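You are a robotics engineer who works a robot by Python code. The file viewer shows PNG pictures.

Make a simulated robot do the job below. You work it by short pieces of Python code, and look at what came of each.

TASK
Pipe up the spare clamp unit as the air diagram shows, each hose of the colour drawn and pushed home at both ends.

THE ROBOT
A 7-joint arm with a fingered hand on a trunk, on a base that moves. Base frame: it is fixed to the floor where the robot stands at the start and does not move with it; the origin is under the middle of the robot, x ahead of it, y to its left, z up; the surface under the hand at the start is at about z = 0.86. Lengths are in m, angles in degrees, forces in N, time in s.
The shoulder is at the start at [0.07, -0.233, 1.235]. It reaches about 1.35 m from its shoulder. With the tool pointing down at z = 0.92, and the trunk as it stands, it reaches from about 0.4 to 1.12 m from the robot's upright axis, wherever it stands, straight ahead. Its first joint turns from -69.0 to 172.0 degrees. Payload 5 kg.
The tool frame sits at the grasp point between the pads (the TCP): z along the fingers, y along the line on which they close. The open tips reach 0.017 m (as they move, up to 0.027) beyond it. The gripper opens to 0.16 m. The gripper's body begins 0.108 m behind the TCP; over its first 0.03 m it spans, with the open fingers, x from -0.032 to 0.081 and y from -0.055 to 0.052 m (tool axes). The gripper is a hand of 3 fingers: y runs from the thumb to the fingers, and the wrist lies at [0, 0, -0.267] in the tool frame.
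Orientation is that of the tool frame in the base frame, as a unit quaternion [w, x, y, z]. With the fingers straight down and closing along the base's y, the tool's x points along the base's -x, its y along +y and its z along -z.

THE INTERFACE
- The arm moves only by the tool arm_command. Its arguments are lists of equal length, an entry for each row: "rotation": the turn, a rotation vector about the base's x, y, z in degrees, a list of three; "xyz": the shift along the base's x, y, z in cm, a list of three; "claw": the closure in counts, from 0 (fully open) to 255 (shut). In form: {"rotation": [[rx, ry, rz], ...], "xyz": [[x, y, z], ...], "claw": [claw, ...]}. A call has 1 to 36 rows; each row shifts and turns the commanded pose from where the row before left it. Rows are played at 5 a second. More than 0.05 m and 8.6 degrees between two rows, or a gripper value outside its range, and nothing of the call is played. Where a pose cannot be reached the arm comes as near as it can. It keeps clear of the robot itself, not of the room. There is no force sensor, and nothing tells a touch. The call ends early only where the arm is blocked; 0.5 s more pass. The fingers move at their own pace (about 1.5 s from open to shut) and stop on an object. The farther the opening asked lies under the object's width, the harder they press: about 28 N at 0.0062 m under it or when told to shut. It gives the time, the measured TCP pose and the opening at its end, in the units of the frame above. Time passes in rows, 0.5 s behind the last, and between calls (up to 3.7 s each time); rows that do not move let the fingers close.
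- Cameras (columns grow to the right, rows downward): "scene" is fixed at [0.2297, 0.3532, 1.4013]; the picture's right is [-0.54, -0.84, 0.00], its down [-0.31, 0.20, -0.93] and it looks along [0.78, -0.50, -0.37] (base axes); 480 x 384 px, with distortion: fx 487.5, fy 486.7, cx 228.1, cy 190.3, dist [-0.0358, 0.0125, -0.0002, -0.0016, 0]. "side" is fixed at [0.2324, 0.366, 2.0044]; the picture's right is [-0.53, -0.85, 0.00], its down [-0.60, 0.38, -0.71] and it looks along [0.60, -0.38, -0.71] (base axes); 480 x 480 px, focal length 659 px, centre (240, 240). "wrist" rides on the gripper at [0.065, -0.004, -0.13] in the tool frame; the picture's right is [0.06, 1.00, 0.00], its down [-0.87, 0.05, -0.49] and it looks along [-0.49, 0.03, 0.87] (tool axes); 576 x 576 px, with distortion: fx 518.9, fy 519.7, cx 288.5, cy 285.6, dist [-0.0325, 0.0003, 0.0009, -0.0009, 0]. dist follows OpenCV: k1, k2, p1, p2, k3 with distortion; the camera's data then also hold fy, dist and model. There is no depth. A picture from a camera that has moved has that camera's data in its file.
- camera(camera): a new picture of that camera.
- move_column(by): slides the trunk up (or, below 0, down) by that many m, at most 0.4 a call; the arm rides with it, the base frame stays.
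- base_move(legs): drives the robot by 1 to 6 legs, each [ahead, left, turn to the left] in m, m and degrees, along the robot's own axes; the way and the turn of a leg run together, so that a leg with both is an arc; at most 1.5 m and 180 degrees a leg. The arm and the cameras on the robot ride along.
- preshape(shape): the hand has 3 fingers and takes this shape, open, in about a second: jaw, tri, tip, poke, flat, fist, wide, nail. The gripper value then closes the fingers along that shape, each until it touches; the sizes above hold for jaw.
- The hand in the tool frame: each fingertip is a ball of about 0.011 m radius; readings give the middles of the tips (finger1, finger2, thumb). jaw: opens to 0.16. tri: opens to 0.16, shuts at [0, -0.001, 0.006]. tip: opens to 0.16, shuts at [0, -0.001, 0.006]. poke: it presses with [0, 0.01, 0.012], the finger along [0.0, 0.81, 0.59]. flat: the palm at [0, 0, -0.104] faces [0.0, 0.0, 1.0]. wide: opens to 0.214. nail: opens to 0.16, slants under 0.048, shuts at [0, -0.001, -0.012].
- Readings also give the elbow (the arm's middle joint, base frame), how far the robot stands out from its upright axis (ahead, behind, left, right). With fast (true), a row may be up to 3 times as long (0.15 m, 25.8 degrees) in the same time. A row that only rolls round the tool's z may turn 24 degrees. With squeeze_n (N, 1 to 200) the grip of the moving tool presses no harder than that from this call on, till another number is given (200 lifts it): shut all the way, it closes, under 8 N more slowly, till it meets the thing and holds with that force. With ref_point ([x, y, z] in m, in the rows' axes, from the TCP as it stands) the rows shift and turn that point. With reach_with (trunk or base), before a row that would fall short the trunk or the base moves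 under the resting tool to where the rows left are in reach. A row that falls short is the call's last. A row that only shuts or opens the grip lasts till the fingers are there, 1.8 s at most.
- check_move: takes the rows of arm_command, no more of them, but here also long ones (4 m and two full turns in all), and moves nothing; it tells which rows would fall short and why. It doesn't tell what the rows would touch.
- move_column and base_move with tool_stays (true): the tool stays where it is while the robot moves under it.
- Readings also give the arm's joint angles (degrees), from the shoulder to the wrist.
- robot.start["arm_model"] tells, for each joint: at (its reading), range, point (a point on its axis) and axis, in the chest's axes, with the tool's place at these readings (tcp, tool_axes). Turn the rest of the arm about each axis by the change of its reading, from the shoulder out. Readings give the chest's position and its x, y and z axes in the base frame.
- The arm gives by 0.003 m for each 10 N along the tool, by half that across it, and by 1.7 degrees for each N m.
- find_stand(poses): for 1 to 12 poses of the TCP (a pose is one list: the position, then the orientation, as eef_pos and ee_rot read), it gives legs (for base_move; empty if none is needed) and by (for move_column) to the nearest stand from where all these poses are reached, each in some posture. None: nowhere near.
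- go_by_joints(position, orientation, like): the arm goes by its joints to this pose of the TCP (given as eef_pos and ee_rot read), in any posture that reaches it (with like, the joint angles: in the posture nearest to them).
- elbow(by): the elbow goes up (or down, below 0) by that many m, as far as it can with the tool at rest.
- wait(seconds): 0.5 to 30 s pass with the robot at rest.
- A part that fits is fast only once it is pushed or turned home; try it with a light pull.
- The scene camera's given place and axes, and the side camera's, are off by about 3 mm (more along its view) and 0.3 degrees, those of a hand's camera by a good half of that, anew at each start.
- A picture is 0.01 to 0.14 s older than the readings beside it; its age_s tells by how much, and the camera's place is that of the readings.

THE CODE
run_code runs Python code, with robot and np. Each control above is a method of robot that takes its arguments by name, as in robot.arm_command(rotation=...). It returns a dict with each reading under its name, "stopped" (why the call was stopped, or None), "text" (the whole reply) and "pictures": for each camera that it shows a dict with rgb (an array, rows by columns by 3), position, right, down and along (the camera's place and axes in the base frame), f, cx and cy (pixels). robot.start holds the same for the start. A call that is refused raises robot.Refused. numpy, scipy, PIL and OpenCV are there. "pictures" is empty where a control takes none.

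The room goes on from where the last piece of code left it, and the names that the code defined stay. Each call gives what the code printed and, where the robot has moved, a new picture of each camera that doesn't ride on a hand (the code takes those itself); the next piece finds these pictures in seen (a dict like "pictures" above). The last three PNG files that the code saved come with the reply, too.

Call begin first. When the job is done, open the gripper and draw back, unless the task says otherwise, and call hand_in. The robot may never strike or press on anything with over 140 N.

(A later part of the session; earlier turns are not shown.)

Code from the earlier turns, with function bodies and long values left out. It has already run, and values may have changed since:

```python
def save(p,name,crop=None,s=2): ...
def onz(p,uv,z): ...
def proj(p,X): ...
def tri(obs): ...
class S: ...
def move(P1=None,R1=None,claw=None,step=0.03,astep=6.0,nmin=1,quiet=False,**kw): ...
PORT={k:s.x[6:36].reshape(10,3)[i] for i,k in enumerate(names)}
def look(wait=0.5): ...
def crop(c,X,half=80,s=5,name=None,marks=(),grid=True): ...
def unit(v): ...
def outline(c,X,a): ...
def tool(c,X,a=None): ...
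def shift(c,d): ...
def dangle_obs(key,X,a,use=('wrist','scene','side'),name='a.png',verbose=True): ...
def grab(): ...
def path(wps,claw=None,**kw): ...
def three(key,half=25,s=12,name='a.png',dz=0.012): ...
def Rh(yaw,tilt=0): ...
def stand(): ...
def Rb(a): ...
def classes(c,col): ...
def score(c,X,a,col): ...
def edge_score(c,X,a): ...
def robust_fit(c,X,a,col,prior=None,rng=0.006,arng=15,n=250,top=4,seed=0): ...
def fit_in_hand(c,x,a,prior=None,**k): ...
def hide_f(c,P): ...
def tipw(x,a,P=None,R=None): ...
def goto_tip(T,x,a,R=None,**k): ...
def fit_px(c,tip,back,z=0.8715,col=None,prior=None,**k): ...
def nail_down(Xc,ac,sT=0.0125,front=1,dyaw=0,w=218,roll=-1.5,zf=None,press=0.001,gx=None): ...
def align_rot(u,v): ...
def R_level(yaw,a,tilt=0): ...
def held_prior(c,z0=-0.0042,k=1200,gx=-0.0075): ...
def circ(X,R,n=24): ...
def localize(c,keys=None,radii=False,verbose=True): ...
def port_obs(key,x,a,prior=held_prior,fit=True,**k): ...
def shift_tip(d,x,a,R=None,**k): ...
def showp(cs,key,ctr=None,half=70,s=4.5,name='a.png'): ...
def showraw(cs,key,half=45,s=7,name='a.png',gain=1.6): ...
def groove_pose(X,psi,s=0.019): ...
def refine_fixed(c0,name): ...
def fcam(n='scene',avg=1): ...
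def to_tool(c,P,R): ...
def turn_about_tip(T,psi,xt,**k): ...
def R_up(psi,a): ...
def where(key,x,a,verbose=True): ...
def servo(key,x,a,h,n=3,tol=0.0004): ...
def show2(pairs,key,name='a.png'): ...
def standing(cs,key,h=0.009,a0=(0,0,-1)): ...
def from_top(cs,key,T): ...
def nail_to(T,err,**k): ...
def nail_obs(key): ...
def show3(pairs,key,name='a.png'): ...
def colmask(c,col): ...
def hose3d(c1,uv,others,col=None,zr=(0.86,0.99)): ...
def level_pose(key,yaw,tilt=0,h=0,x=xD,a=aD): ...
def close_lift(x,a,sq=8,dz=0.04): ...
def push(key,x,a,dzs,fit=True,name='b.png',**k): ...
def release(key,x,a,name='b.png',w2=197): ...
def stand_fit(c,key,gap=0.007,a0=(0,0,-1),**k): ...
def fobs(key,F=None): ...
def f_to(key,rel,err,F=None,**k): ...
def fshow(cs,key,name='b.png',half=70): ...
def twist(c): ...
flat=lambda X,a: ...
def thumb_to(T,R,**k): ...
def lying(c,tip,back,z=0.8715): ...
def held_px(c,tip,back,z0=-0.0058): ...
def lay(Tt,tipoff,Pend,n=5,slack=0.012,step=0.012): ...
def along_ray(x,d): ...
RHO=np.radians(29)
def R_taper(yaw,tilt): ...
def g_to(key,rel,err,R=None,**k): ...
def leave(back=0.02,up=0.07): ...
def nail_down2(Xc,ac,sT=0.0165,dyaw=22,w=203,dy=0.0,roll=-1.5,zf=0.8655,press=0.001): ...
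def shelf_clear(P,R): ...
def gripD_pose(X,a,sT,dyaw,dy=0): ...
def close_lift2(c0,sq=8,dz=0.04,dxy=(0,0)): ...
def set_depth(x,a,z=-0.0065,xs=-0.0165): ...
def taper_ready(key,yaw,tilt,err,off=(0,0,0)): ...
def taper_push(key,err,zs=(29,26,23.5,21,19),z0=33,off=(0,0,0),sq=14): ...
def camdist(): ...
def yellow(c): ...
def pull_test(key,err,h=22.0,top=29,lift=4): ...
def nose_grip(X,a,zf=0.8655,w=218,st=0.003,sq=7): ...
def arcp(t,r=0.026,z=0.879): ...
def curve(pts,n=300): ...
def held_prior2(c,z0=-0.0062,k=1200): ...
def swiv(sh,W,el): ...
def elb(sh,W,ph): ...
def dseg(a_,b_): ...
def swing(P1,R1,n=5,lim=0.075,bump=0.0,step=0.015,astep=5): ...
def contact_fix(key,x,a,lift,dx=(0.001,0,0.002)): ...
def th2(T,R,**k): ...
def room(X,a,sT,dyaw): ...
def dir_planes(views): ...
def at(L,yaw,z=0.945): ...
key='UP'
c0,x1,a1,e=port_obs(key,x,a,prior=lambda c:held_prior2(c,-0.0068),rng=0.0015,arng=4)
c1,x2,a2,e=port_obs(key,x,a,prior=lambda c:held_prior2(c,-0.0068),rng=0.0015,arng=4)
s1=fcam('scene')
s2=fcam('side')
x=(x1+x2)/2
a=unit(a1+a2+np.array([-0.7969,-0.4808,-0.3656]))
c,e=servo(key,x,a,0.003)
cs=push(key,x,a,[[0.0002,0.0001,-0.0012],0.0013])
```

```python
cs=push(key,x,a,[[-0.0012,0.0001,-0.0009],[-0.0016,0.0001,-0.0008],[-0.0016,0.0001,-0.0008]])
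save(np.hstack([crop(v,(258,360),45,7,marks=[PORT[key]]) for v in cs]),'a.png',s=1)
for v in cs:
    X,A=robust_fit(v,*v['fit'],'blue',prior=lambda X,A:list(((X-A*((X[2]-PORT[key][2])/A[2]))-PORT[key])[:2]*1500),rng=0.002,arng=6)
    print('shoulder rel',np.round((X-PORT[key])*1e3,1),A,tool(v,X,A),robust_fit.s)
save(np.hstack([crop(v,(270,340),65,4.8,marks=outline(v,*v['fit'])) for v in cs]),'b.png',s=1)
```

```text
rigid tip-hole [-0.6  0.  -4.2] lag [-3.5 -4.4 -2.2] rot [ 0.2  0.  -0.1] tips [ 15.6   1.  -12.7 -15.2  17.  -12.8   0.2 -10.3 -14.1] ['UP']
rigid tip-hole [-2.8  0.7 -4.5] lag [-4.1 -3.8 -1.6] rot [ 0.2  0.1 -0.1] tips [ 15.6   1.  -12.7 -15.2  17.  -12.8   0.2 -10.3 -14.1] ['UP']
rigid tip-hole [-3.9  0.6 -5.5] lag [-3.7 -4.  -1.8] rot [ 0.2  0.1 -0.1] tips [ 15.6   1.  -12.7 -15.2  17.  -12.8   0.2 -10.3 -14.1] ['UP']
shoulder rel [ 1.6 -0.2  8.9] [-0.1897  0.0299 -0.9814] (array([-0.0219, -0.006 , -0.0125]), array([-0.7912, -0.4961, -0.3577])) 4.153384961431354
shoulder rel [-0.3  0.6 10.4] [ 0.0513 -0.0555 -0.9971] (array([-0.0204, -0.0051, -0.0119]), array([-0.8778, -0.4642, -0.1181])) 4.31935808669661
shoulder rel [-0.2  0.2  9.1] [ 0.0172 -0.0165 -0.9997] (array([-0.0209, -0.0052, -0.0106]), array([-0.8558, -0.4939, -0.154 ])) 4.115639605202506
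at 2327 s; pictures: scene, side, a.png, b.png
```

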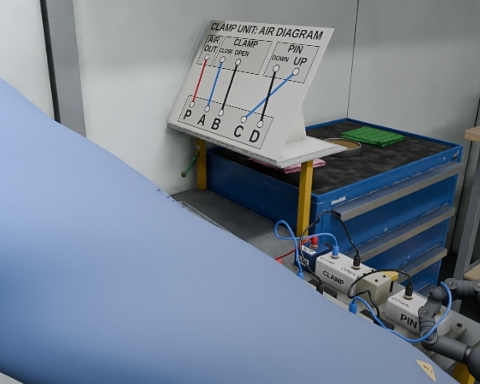

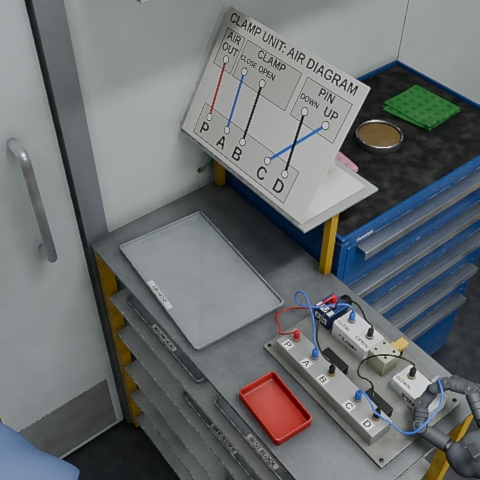

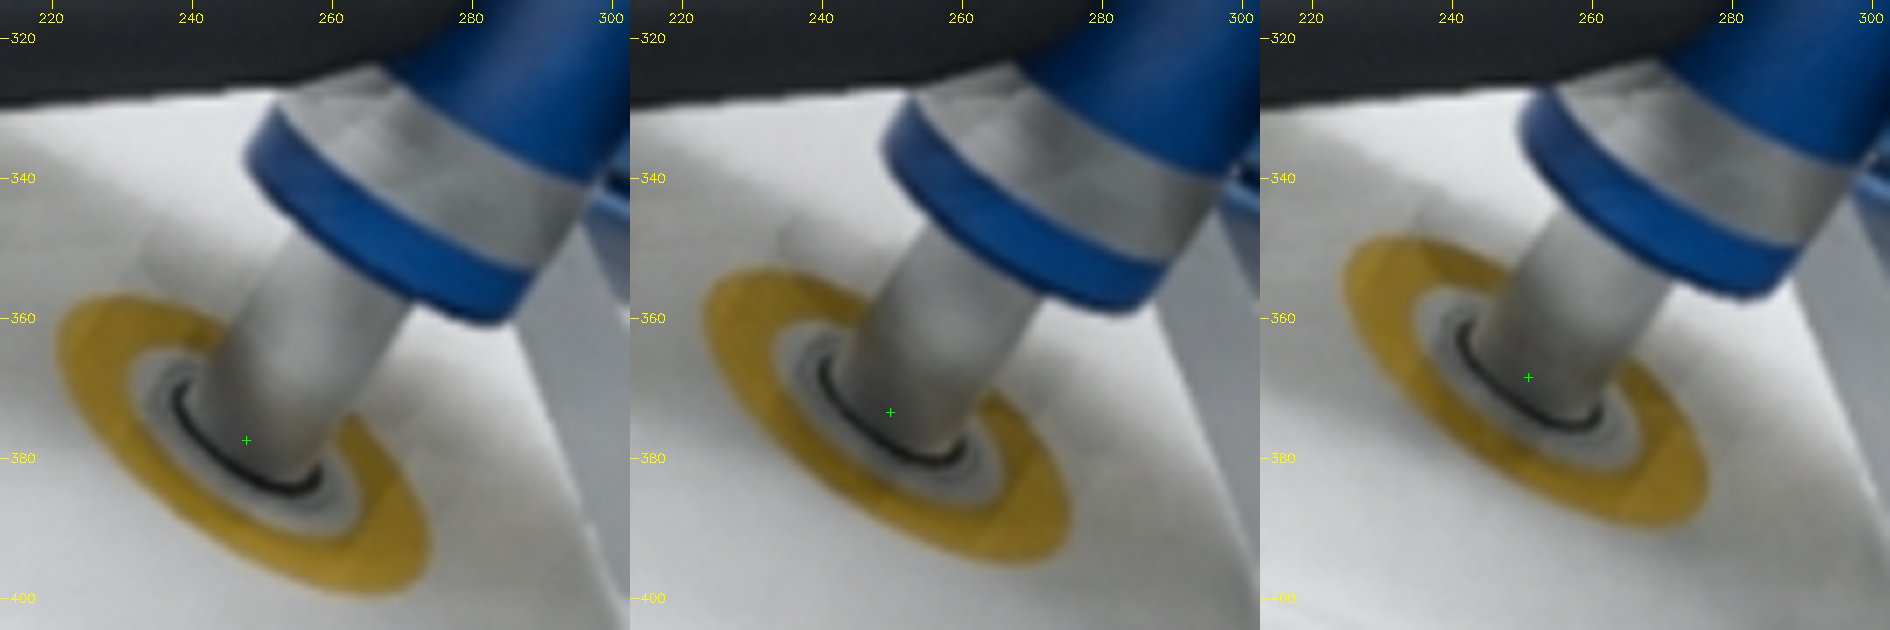

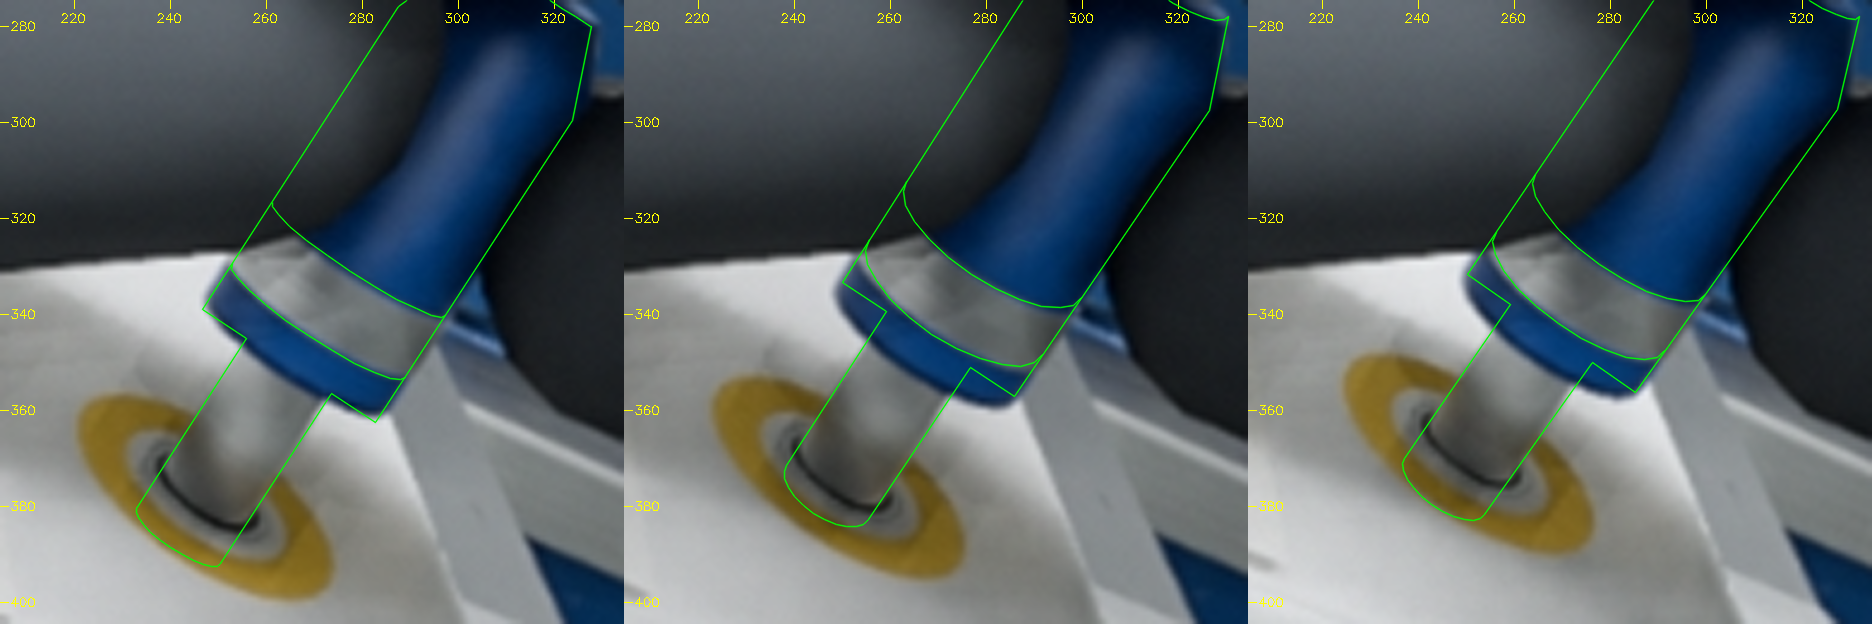

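```python
x,a=tool(cs[-1],*cs[-1]['fit'])
cs=push(key,x,a,[0.0013,0.0013,0.0013,0.0013])
save(np.hstack([crop(v,(265,345),45,5.3,marks=[PORT[key]]) for v in cs]),'a.png',s=1)
```

```text
rigid tip-hole [ 0.3 -0.2 -4.6] lag [-3.4 -4.3 -1.3] rot [ 0.3  0.1 -0.1] tips [ 15.6   1.  -12.7 -15.2  17.  -12.8   0.2 -10.3 -14.1] ['UP']
rigid tip-hole [ 0.3  0.4 -5.5] lag [-3.5 -3.6 -0.8] rot [ 0.3  0.1 -0.1] tips [ 15.6   1.  -12.7 -15.2  17.  -12.8   0.2 -10.3 -14.1] ['UP']
rigid tip-hole [ 0.8  0.2 -6.3] lag [-2.9 -3.9 -0.4] rot [ 0.3  0.1 -0.1] tips [ 15.6   1.  -12.7 -15.2  17.  -12.8   0.2 -10.3 -14.1] ['UP']
rigid tip-hole [ 0.4  0.6 -6.8] lag [-3.3 -3.6  0.4] rot [ 0.4  0.1 -0.1] tips [ 15.6   1.  -12.7 -15.2  17.  -12.8   0.2  -9.8 -13.8] ['UP']
at 2331 s; pictures: scene, side, b.png, a.png
```

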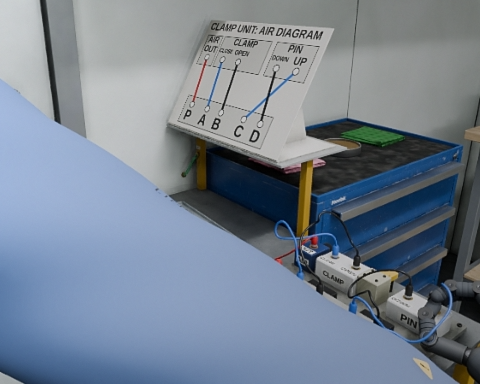

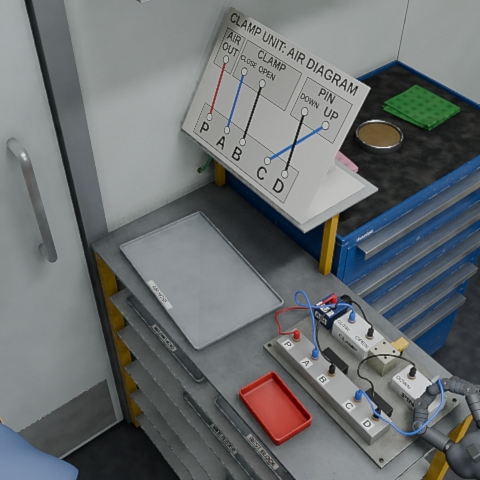

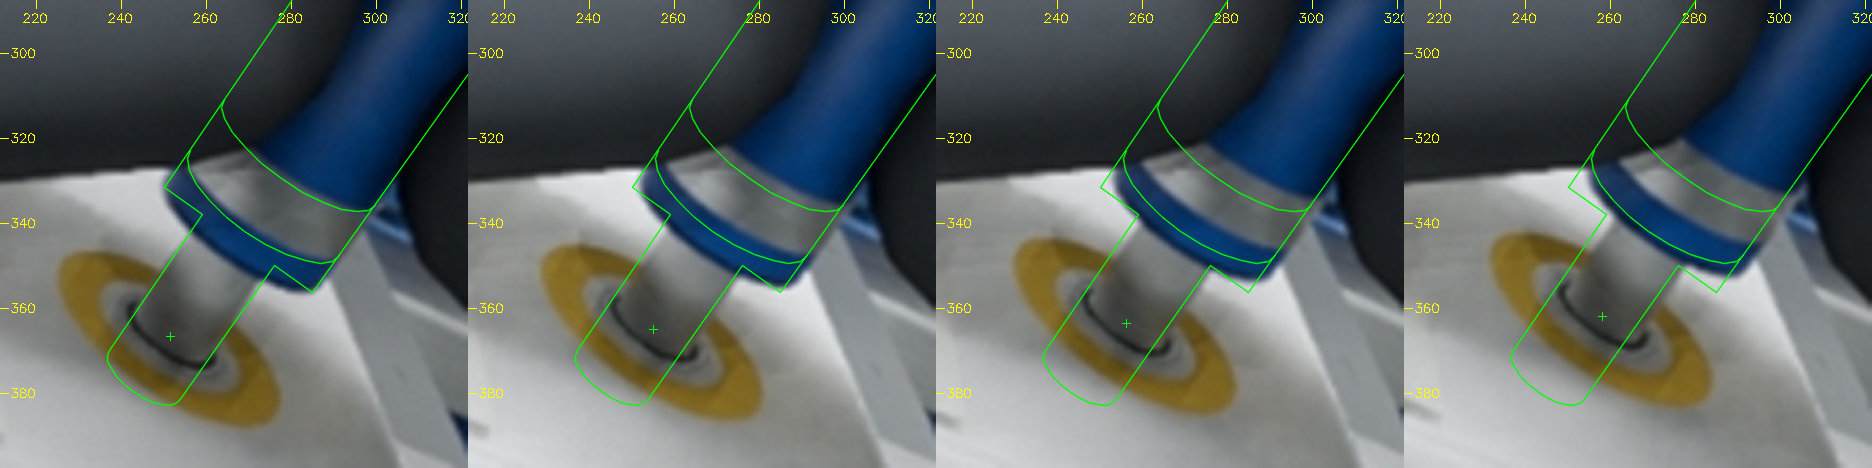

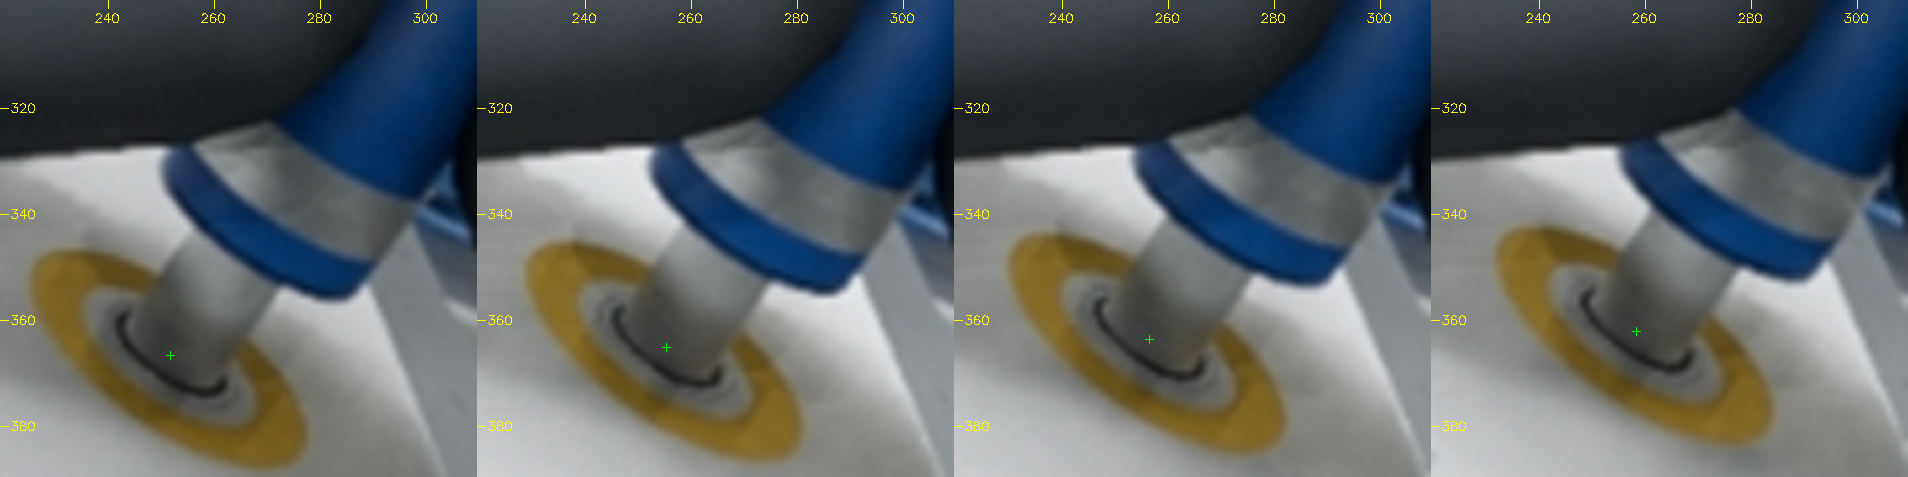

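```python
move(S.P+[0,0,0.002],step=0.001,quiet=True)
cs=release(key,x,a,w2=205)
for v in cs: stand_fit(v,key,0.007)
s1=fcam('scene'); s2=fcam('side')
save(np.hstack([crop(s,PORT[key]+[0,0.04,0.02],55,8) for s in (s1,s2)]),'a.png',s=1)
save(cs[-1],'c.png',s=1.5)
```

```text
[ 15.1  17.5 -11.9 -15.6  17.5 -11.8  -0.2 -18.3 -12.8]
[ 15.6  26.7 -12.1 -15.8  25.5 -10.8  -0.8 -27.1 -12.8]
UP gap mm 9.3 top rel [-0.8  0.8 35.3] lean 1.7 score 4.73
UP gap mm 5.1 top rel [-1.4 -0.5 31. ] lean 2.7 score 2.78
at 2336 s; pictures: scene, side, b.png, a.png, c.png
```

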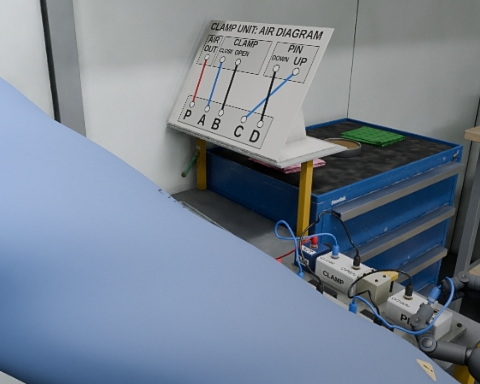

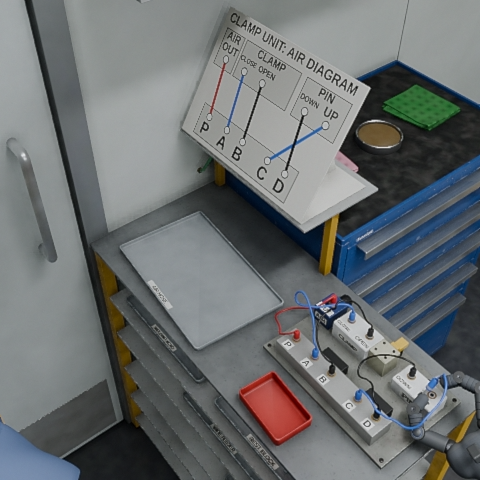

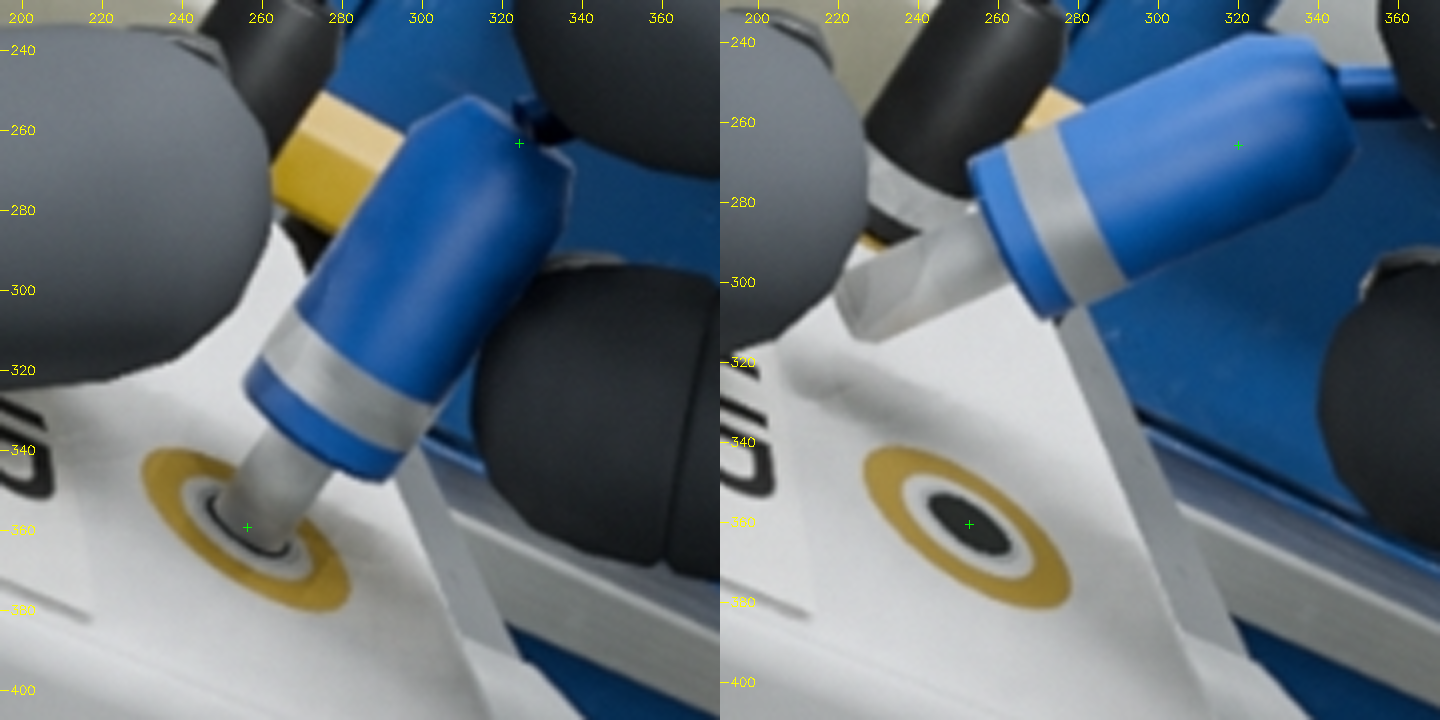

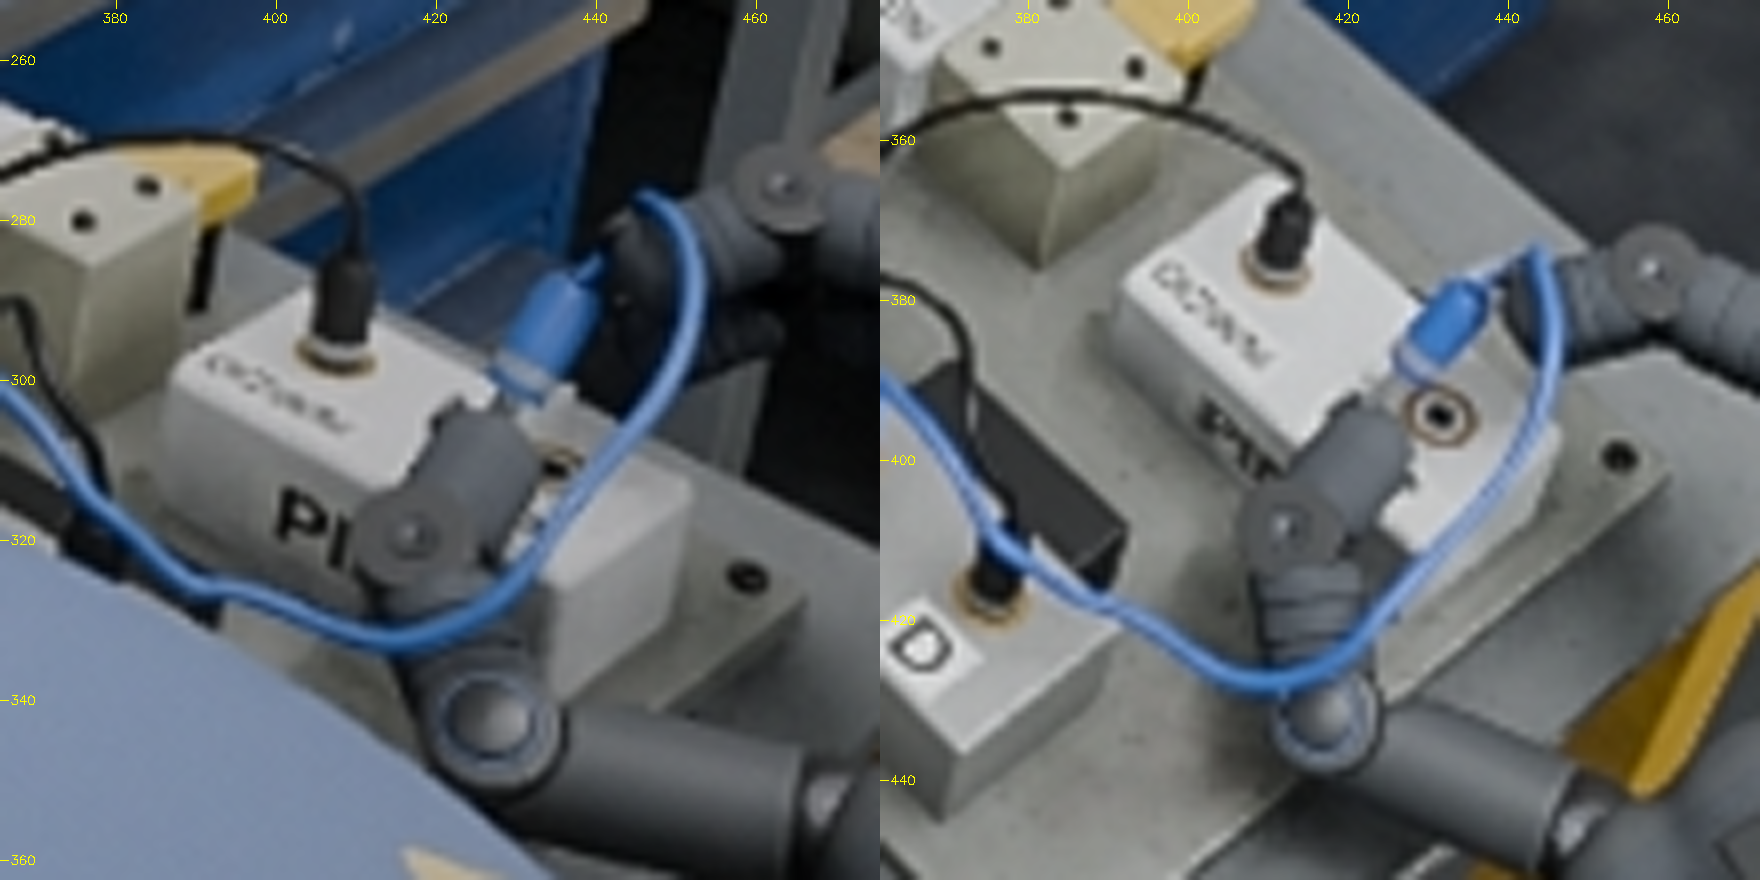

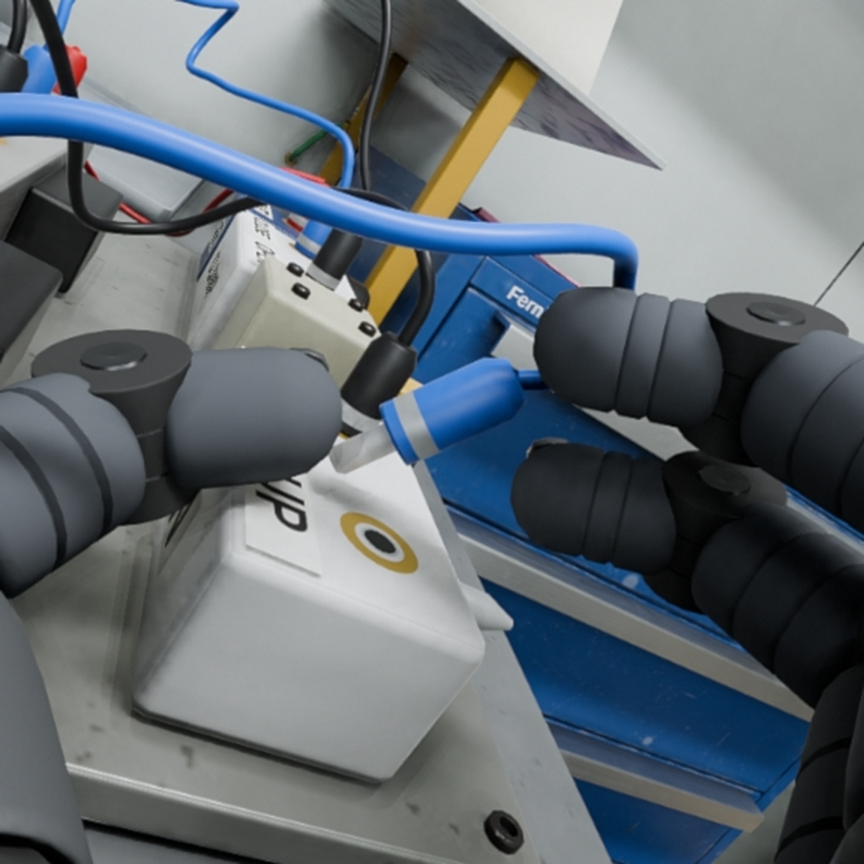

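```python
c=localize(look(1.0)); s1=fcam('scene',4); s2=fcam('side',4)
print(c['tips'],S.P)
for nm,uw,us,ud in (('ring',(275,281),(431,298.5),(428.5,387.5)),('back',(346,250),(437,287.5),(436.3,379))):
    X,res=tri([(c,uw),(s1,us),(s2,ud)]); print(nm,X,(X-PORT[key])*1e3,c['R'].inv().apply(X-c['P']),res)
print('port px',proj(s1,PORT[key]),proj(s2,PORT[key]))
X0=onz(c,(262,287),0.928); A0=unit(onz(c,(228,306),0.917)-onz(c,(346,250),0.947))
X,A=robust_fit(c,X0,A0,'blue',rng=0.006,arng=20,n=500); print(X,(X-PORT[key])*1e3,A,tool(c,X,A),robust_fit.s)
save(np.hstack([crop(c,(290,280),90,4.5,marks=outline(c,X,A))]+[crop(s,PORT[key]+[0,0,0.025],20,20.25/1.0,marks=outline(s,X,A)+[PORT[key]])[:810,:560] for s in (s1,s2)]),'a.png',s=1)
```

```text
localize ['UP'] d mm [-2.2 -1.8 -2.1] rot [-0.    0.03 -0.04] res 0.15 
[[ 0.0156  0.0267 -0.0121]
 [-0.0158  0.0255 -0.0108]
 [-0.0004 -0.0281 -0.0143]] [ 0.6193 -0.2916  0.9418]
ring [ 0.615  -0.2951  0.9324] [ 6.5167  6.6076 22.5251] [-0.0056 -0.0045 -0.0004] [[-1.2, -1.9], [-0.0, 0.6], [0.4, -0.5]]
back [ 0.6149 -0.3076  0.9504] [ 6.3431 -5.9346 40.4823] [0.0031 0.0153 0.0032] [[-0.8, -0.2], [0.6, 0.2], [-0.4, -0.3]]
port px [434.4896 311.123 ] [431.4351 394.4602]
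[ 0.6087 -0.291   0.9287] [ 0.1714 10.711  18.7964] [-0.126   0.5839 -0.802 ] (array([-0.0059, -0.009 , -0.0075]), array([-0.3592, -0.8856, -0.2945])) 4.4980266048524555
at 2337 s; pictures: scene, side, a.png
```

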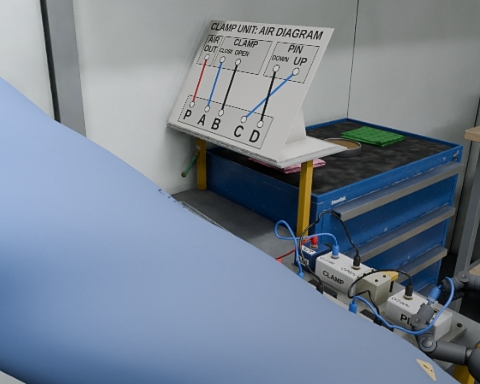

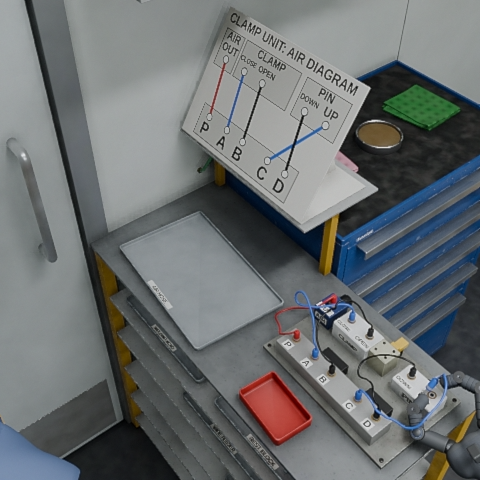

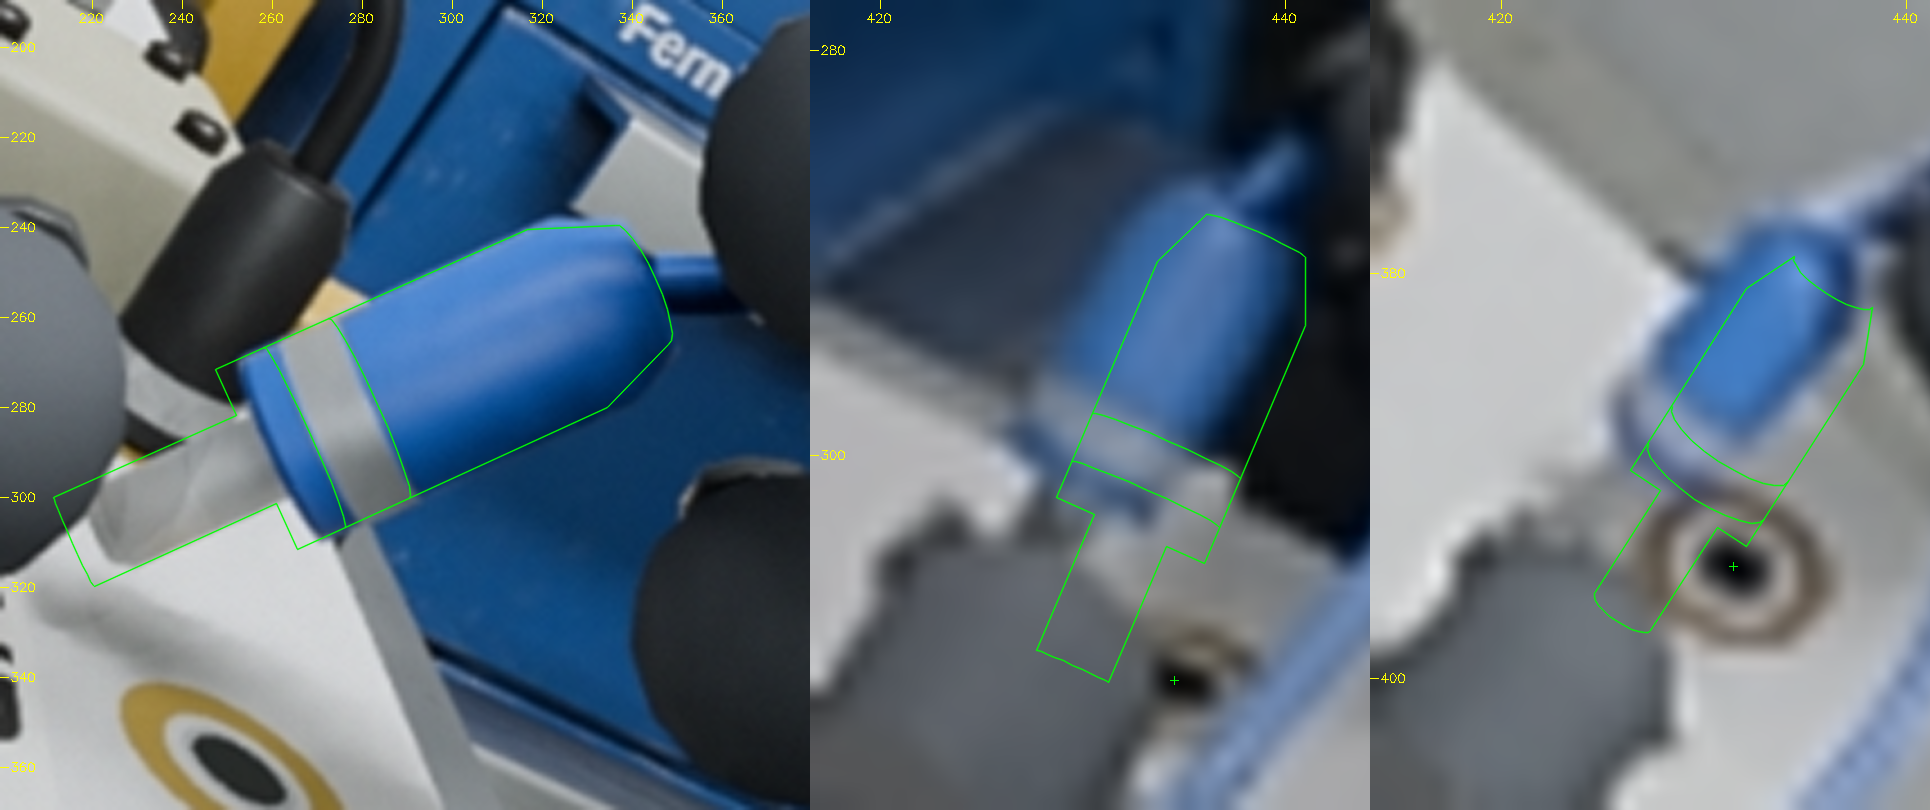

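```python
def obs3():
    c=localize(look(0.8),verbose=False); return c,fcam('scene',2),fcam('side',2)
def show3(obs,name='a.png',ctr=(285,290),h=0.03):
    rows=[]
    for c,s1,s2 in obs:
        rows.append(np.hstack([crop(c,ctr,100,2.8,marks=[PORT[key]]+(outline(c,*c['fit']) if 'fit' in c else []))]+[crop(s,PORT[key]+[0,0,h],28,10,marks=[PORT[key]]+(outline(s,*c['fit']) if 'fit' in c else [])) for s in (s1,s2)]))
    save(np.vstack(rows),name,s=1)
O=[]
move(S.P+[0,0,0.008],step=0.003,quiet=True); O.append(obs3())
move(claw=216,quiet=True,squeeze_n=4); robot.wait(seconds=0.6); O.append(obs3()); print(O[-1][0]['tips'].ravel())
move(claw=226,quiet=True,squeeze_n=4); robot.wait(seconds=0.6); O.append(obs3()); print(O[-1][0]['tips'].ravel())
show3(O)
```

```text
[ 0.0149  0.0229 -0.0122 -0.0143  0.0227 -0.0122  0.0001 -0.0235 -0.0127]
[ 0.0159  0.02   -0.0116 -0.0143  0.0191 -0.0116 -0.0008 -0.0223 -0.0136]
at 2344 s; pictures: scene, side, a.png
```

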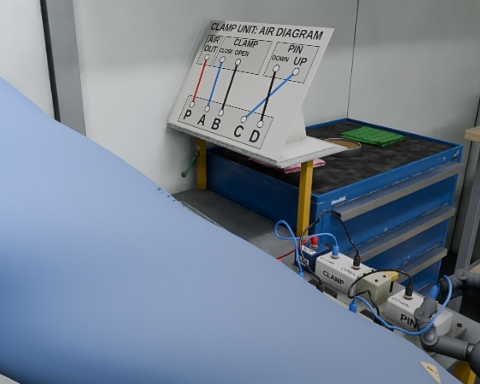

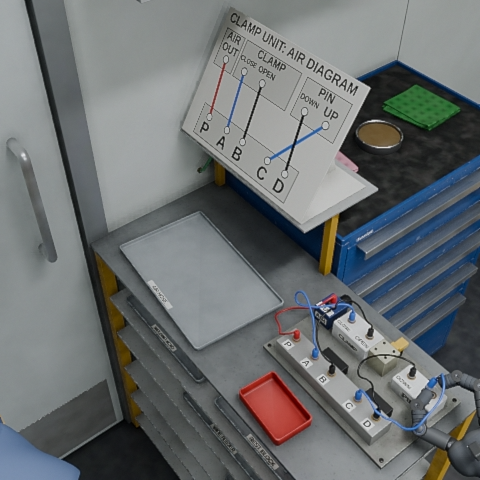

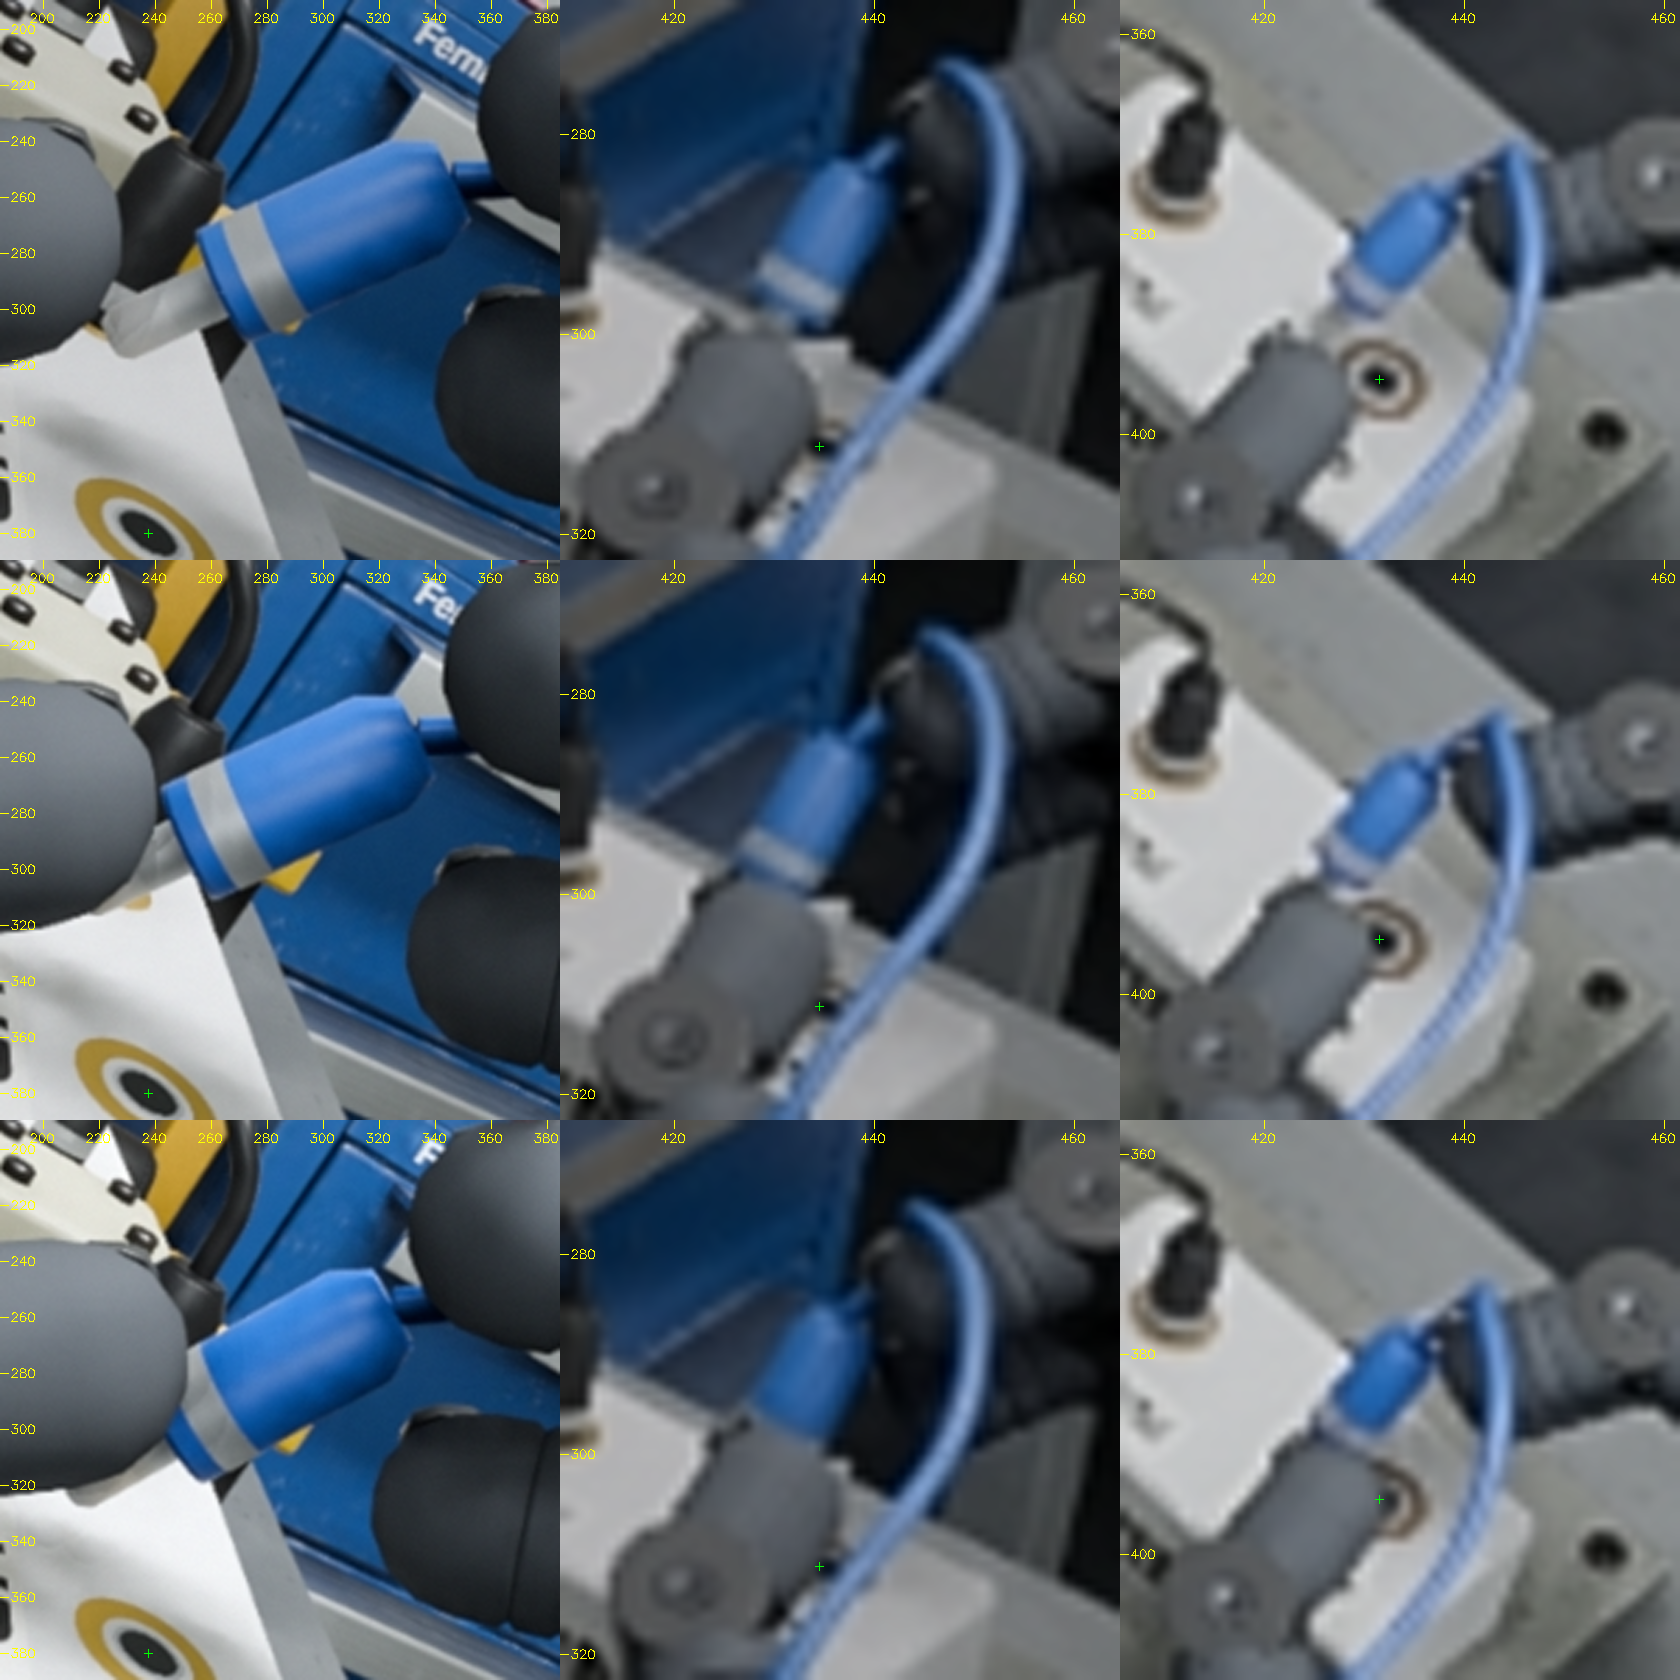

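```python
print(np.degrees(RHO))
move(S.P+[0,0,0.012],claw=205,step=0.003,quiet=True); robot.wait(seconds=0.6)
def about(h,Rn,d=(0,0,0),**k):
    H=S.P+S.R.apply(h)+np.array(d); move(H-Rn.apply(h),Rn,quiet=True,step=0.004,astep=3,**k)
def rho(r): r=np.radians(r); return [-np.cos(r),-np.sin(r),0]
hk=np.array([0.015,0.028,0.0])
O=[obs3()]
about(hk,R_level(-3,rho(15),-10)); O.append(obs3())
about(hk,R_level(-3,rho(0),-10)); O.append(obs3())
show3(O,h=0.055)
```

```text
29.000000000000004
at 2352 s; pictures: scene, side, a.png
```

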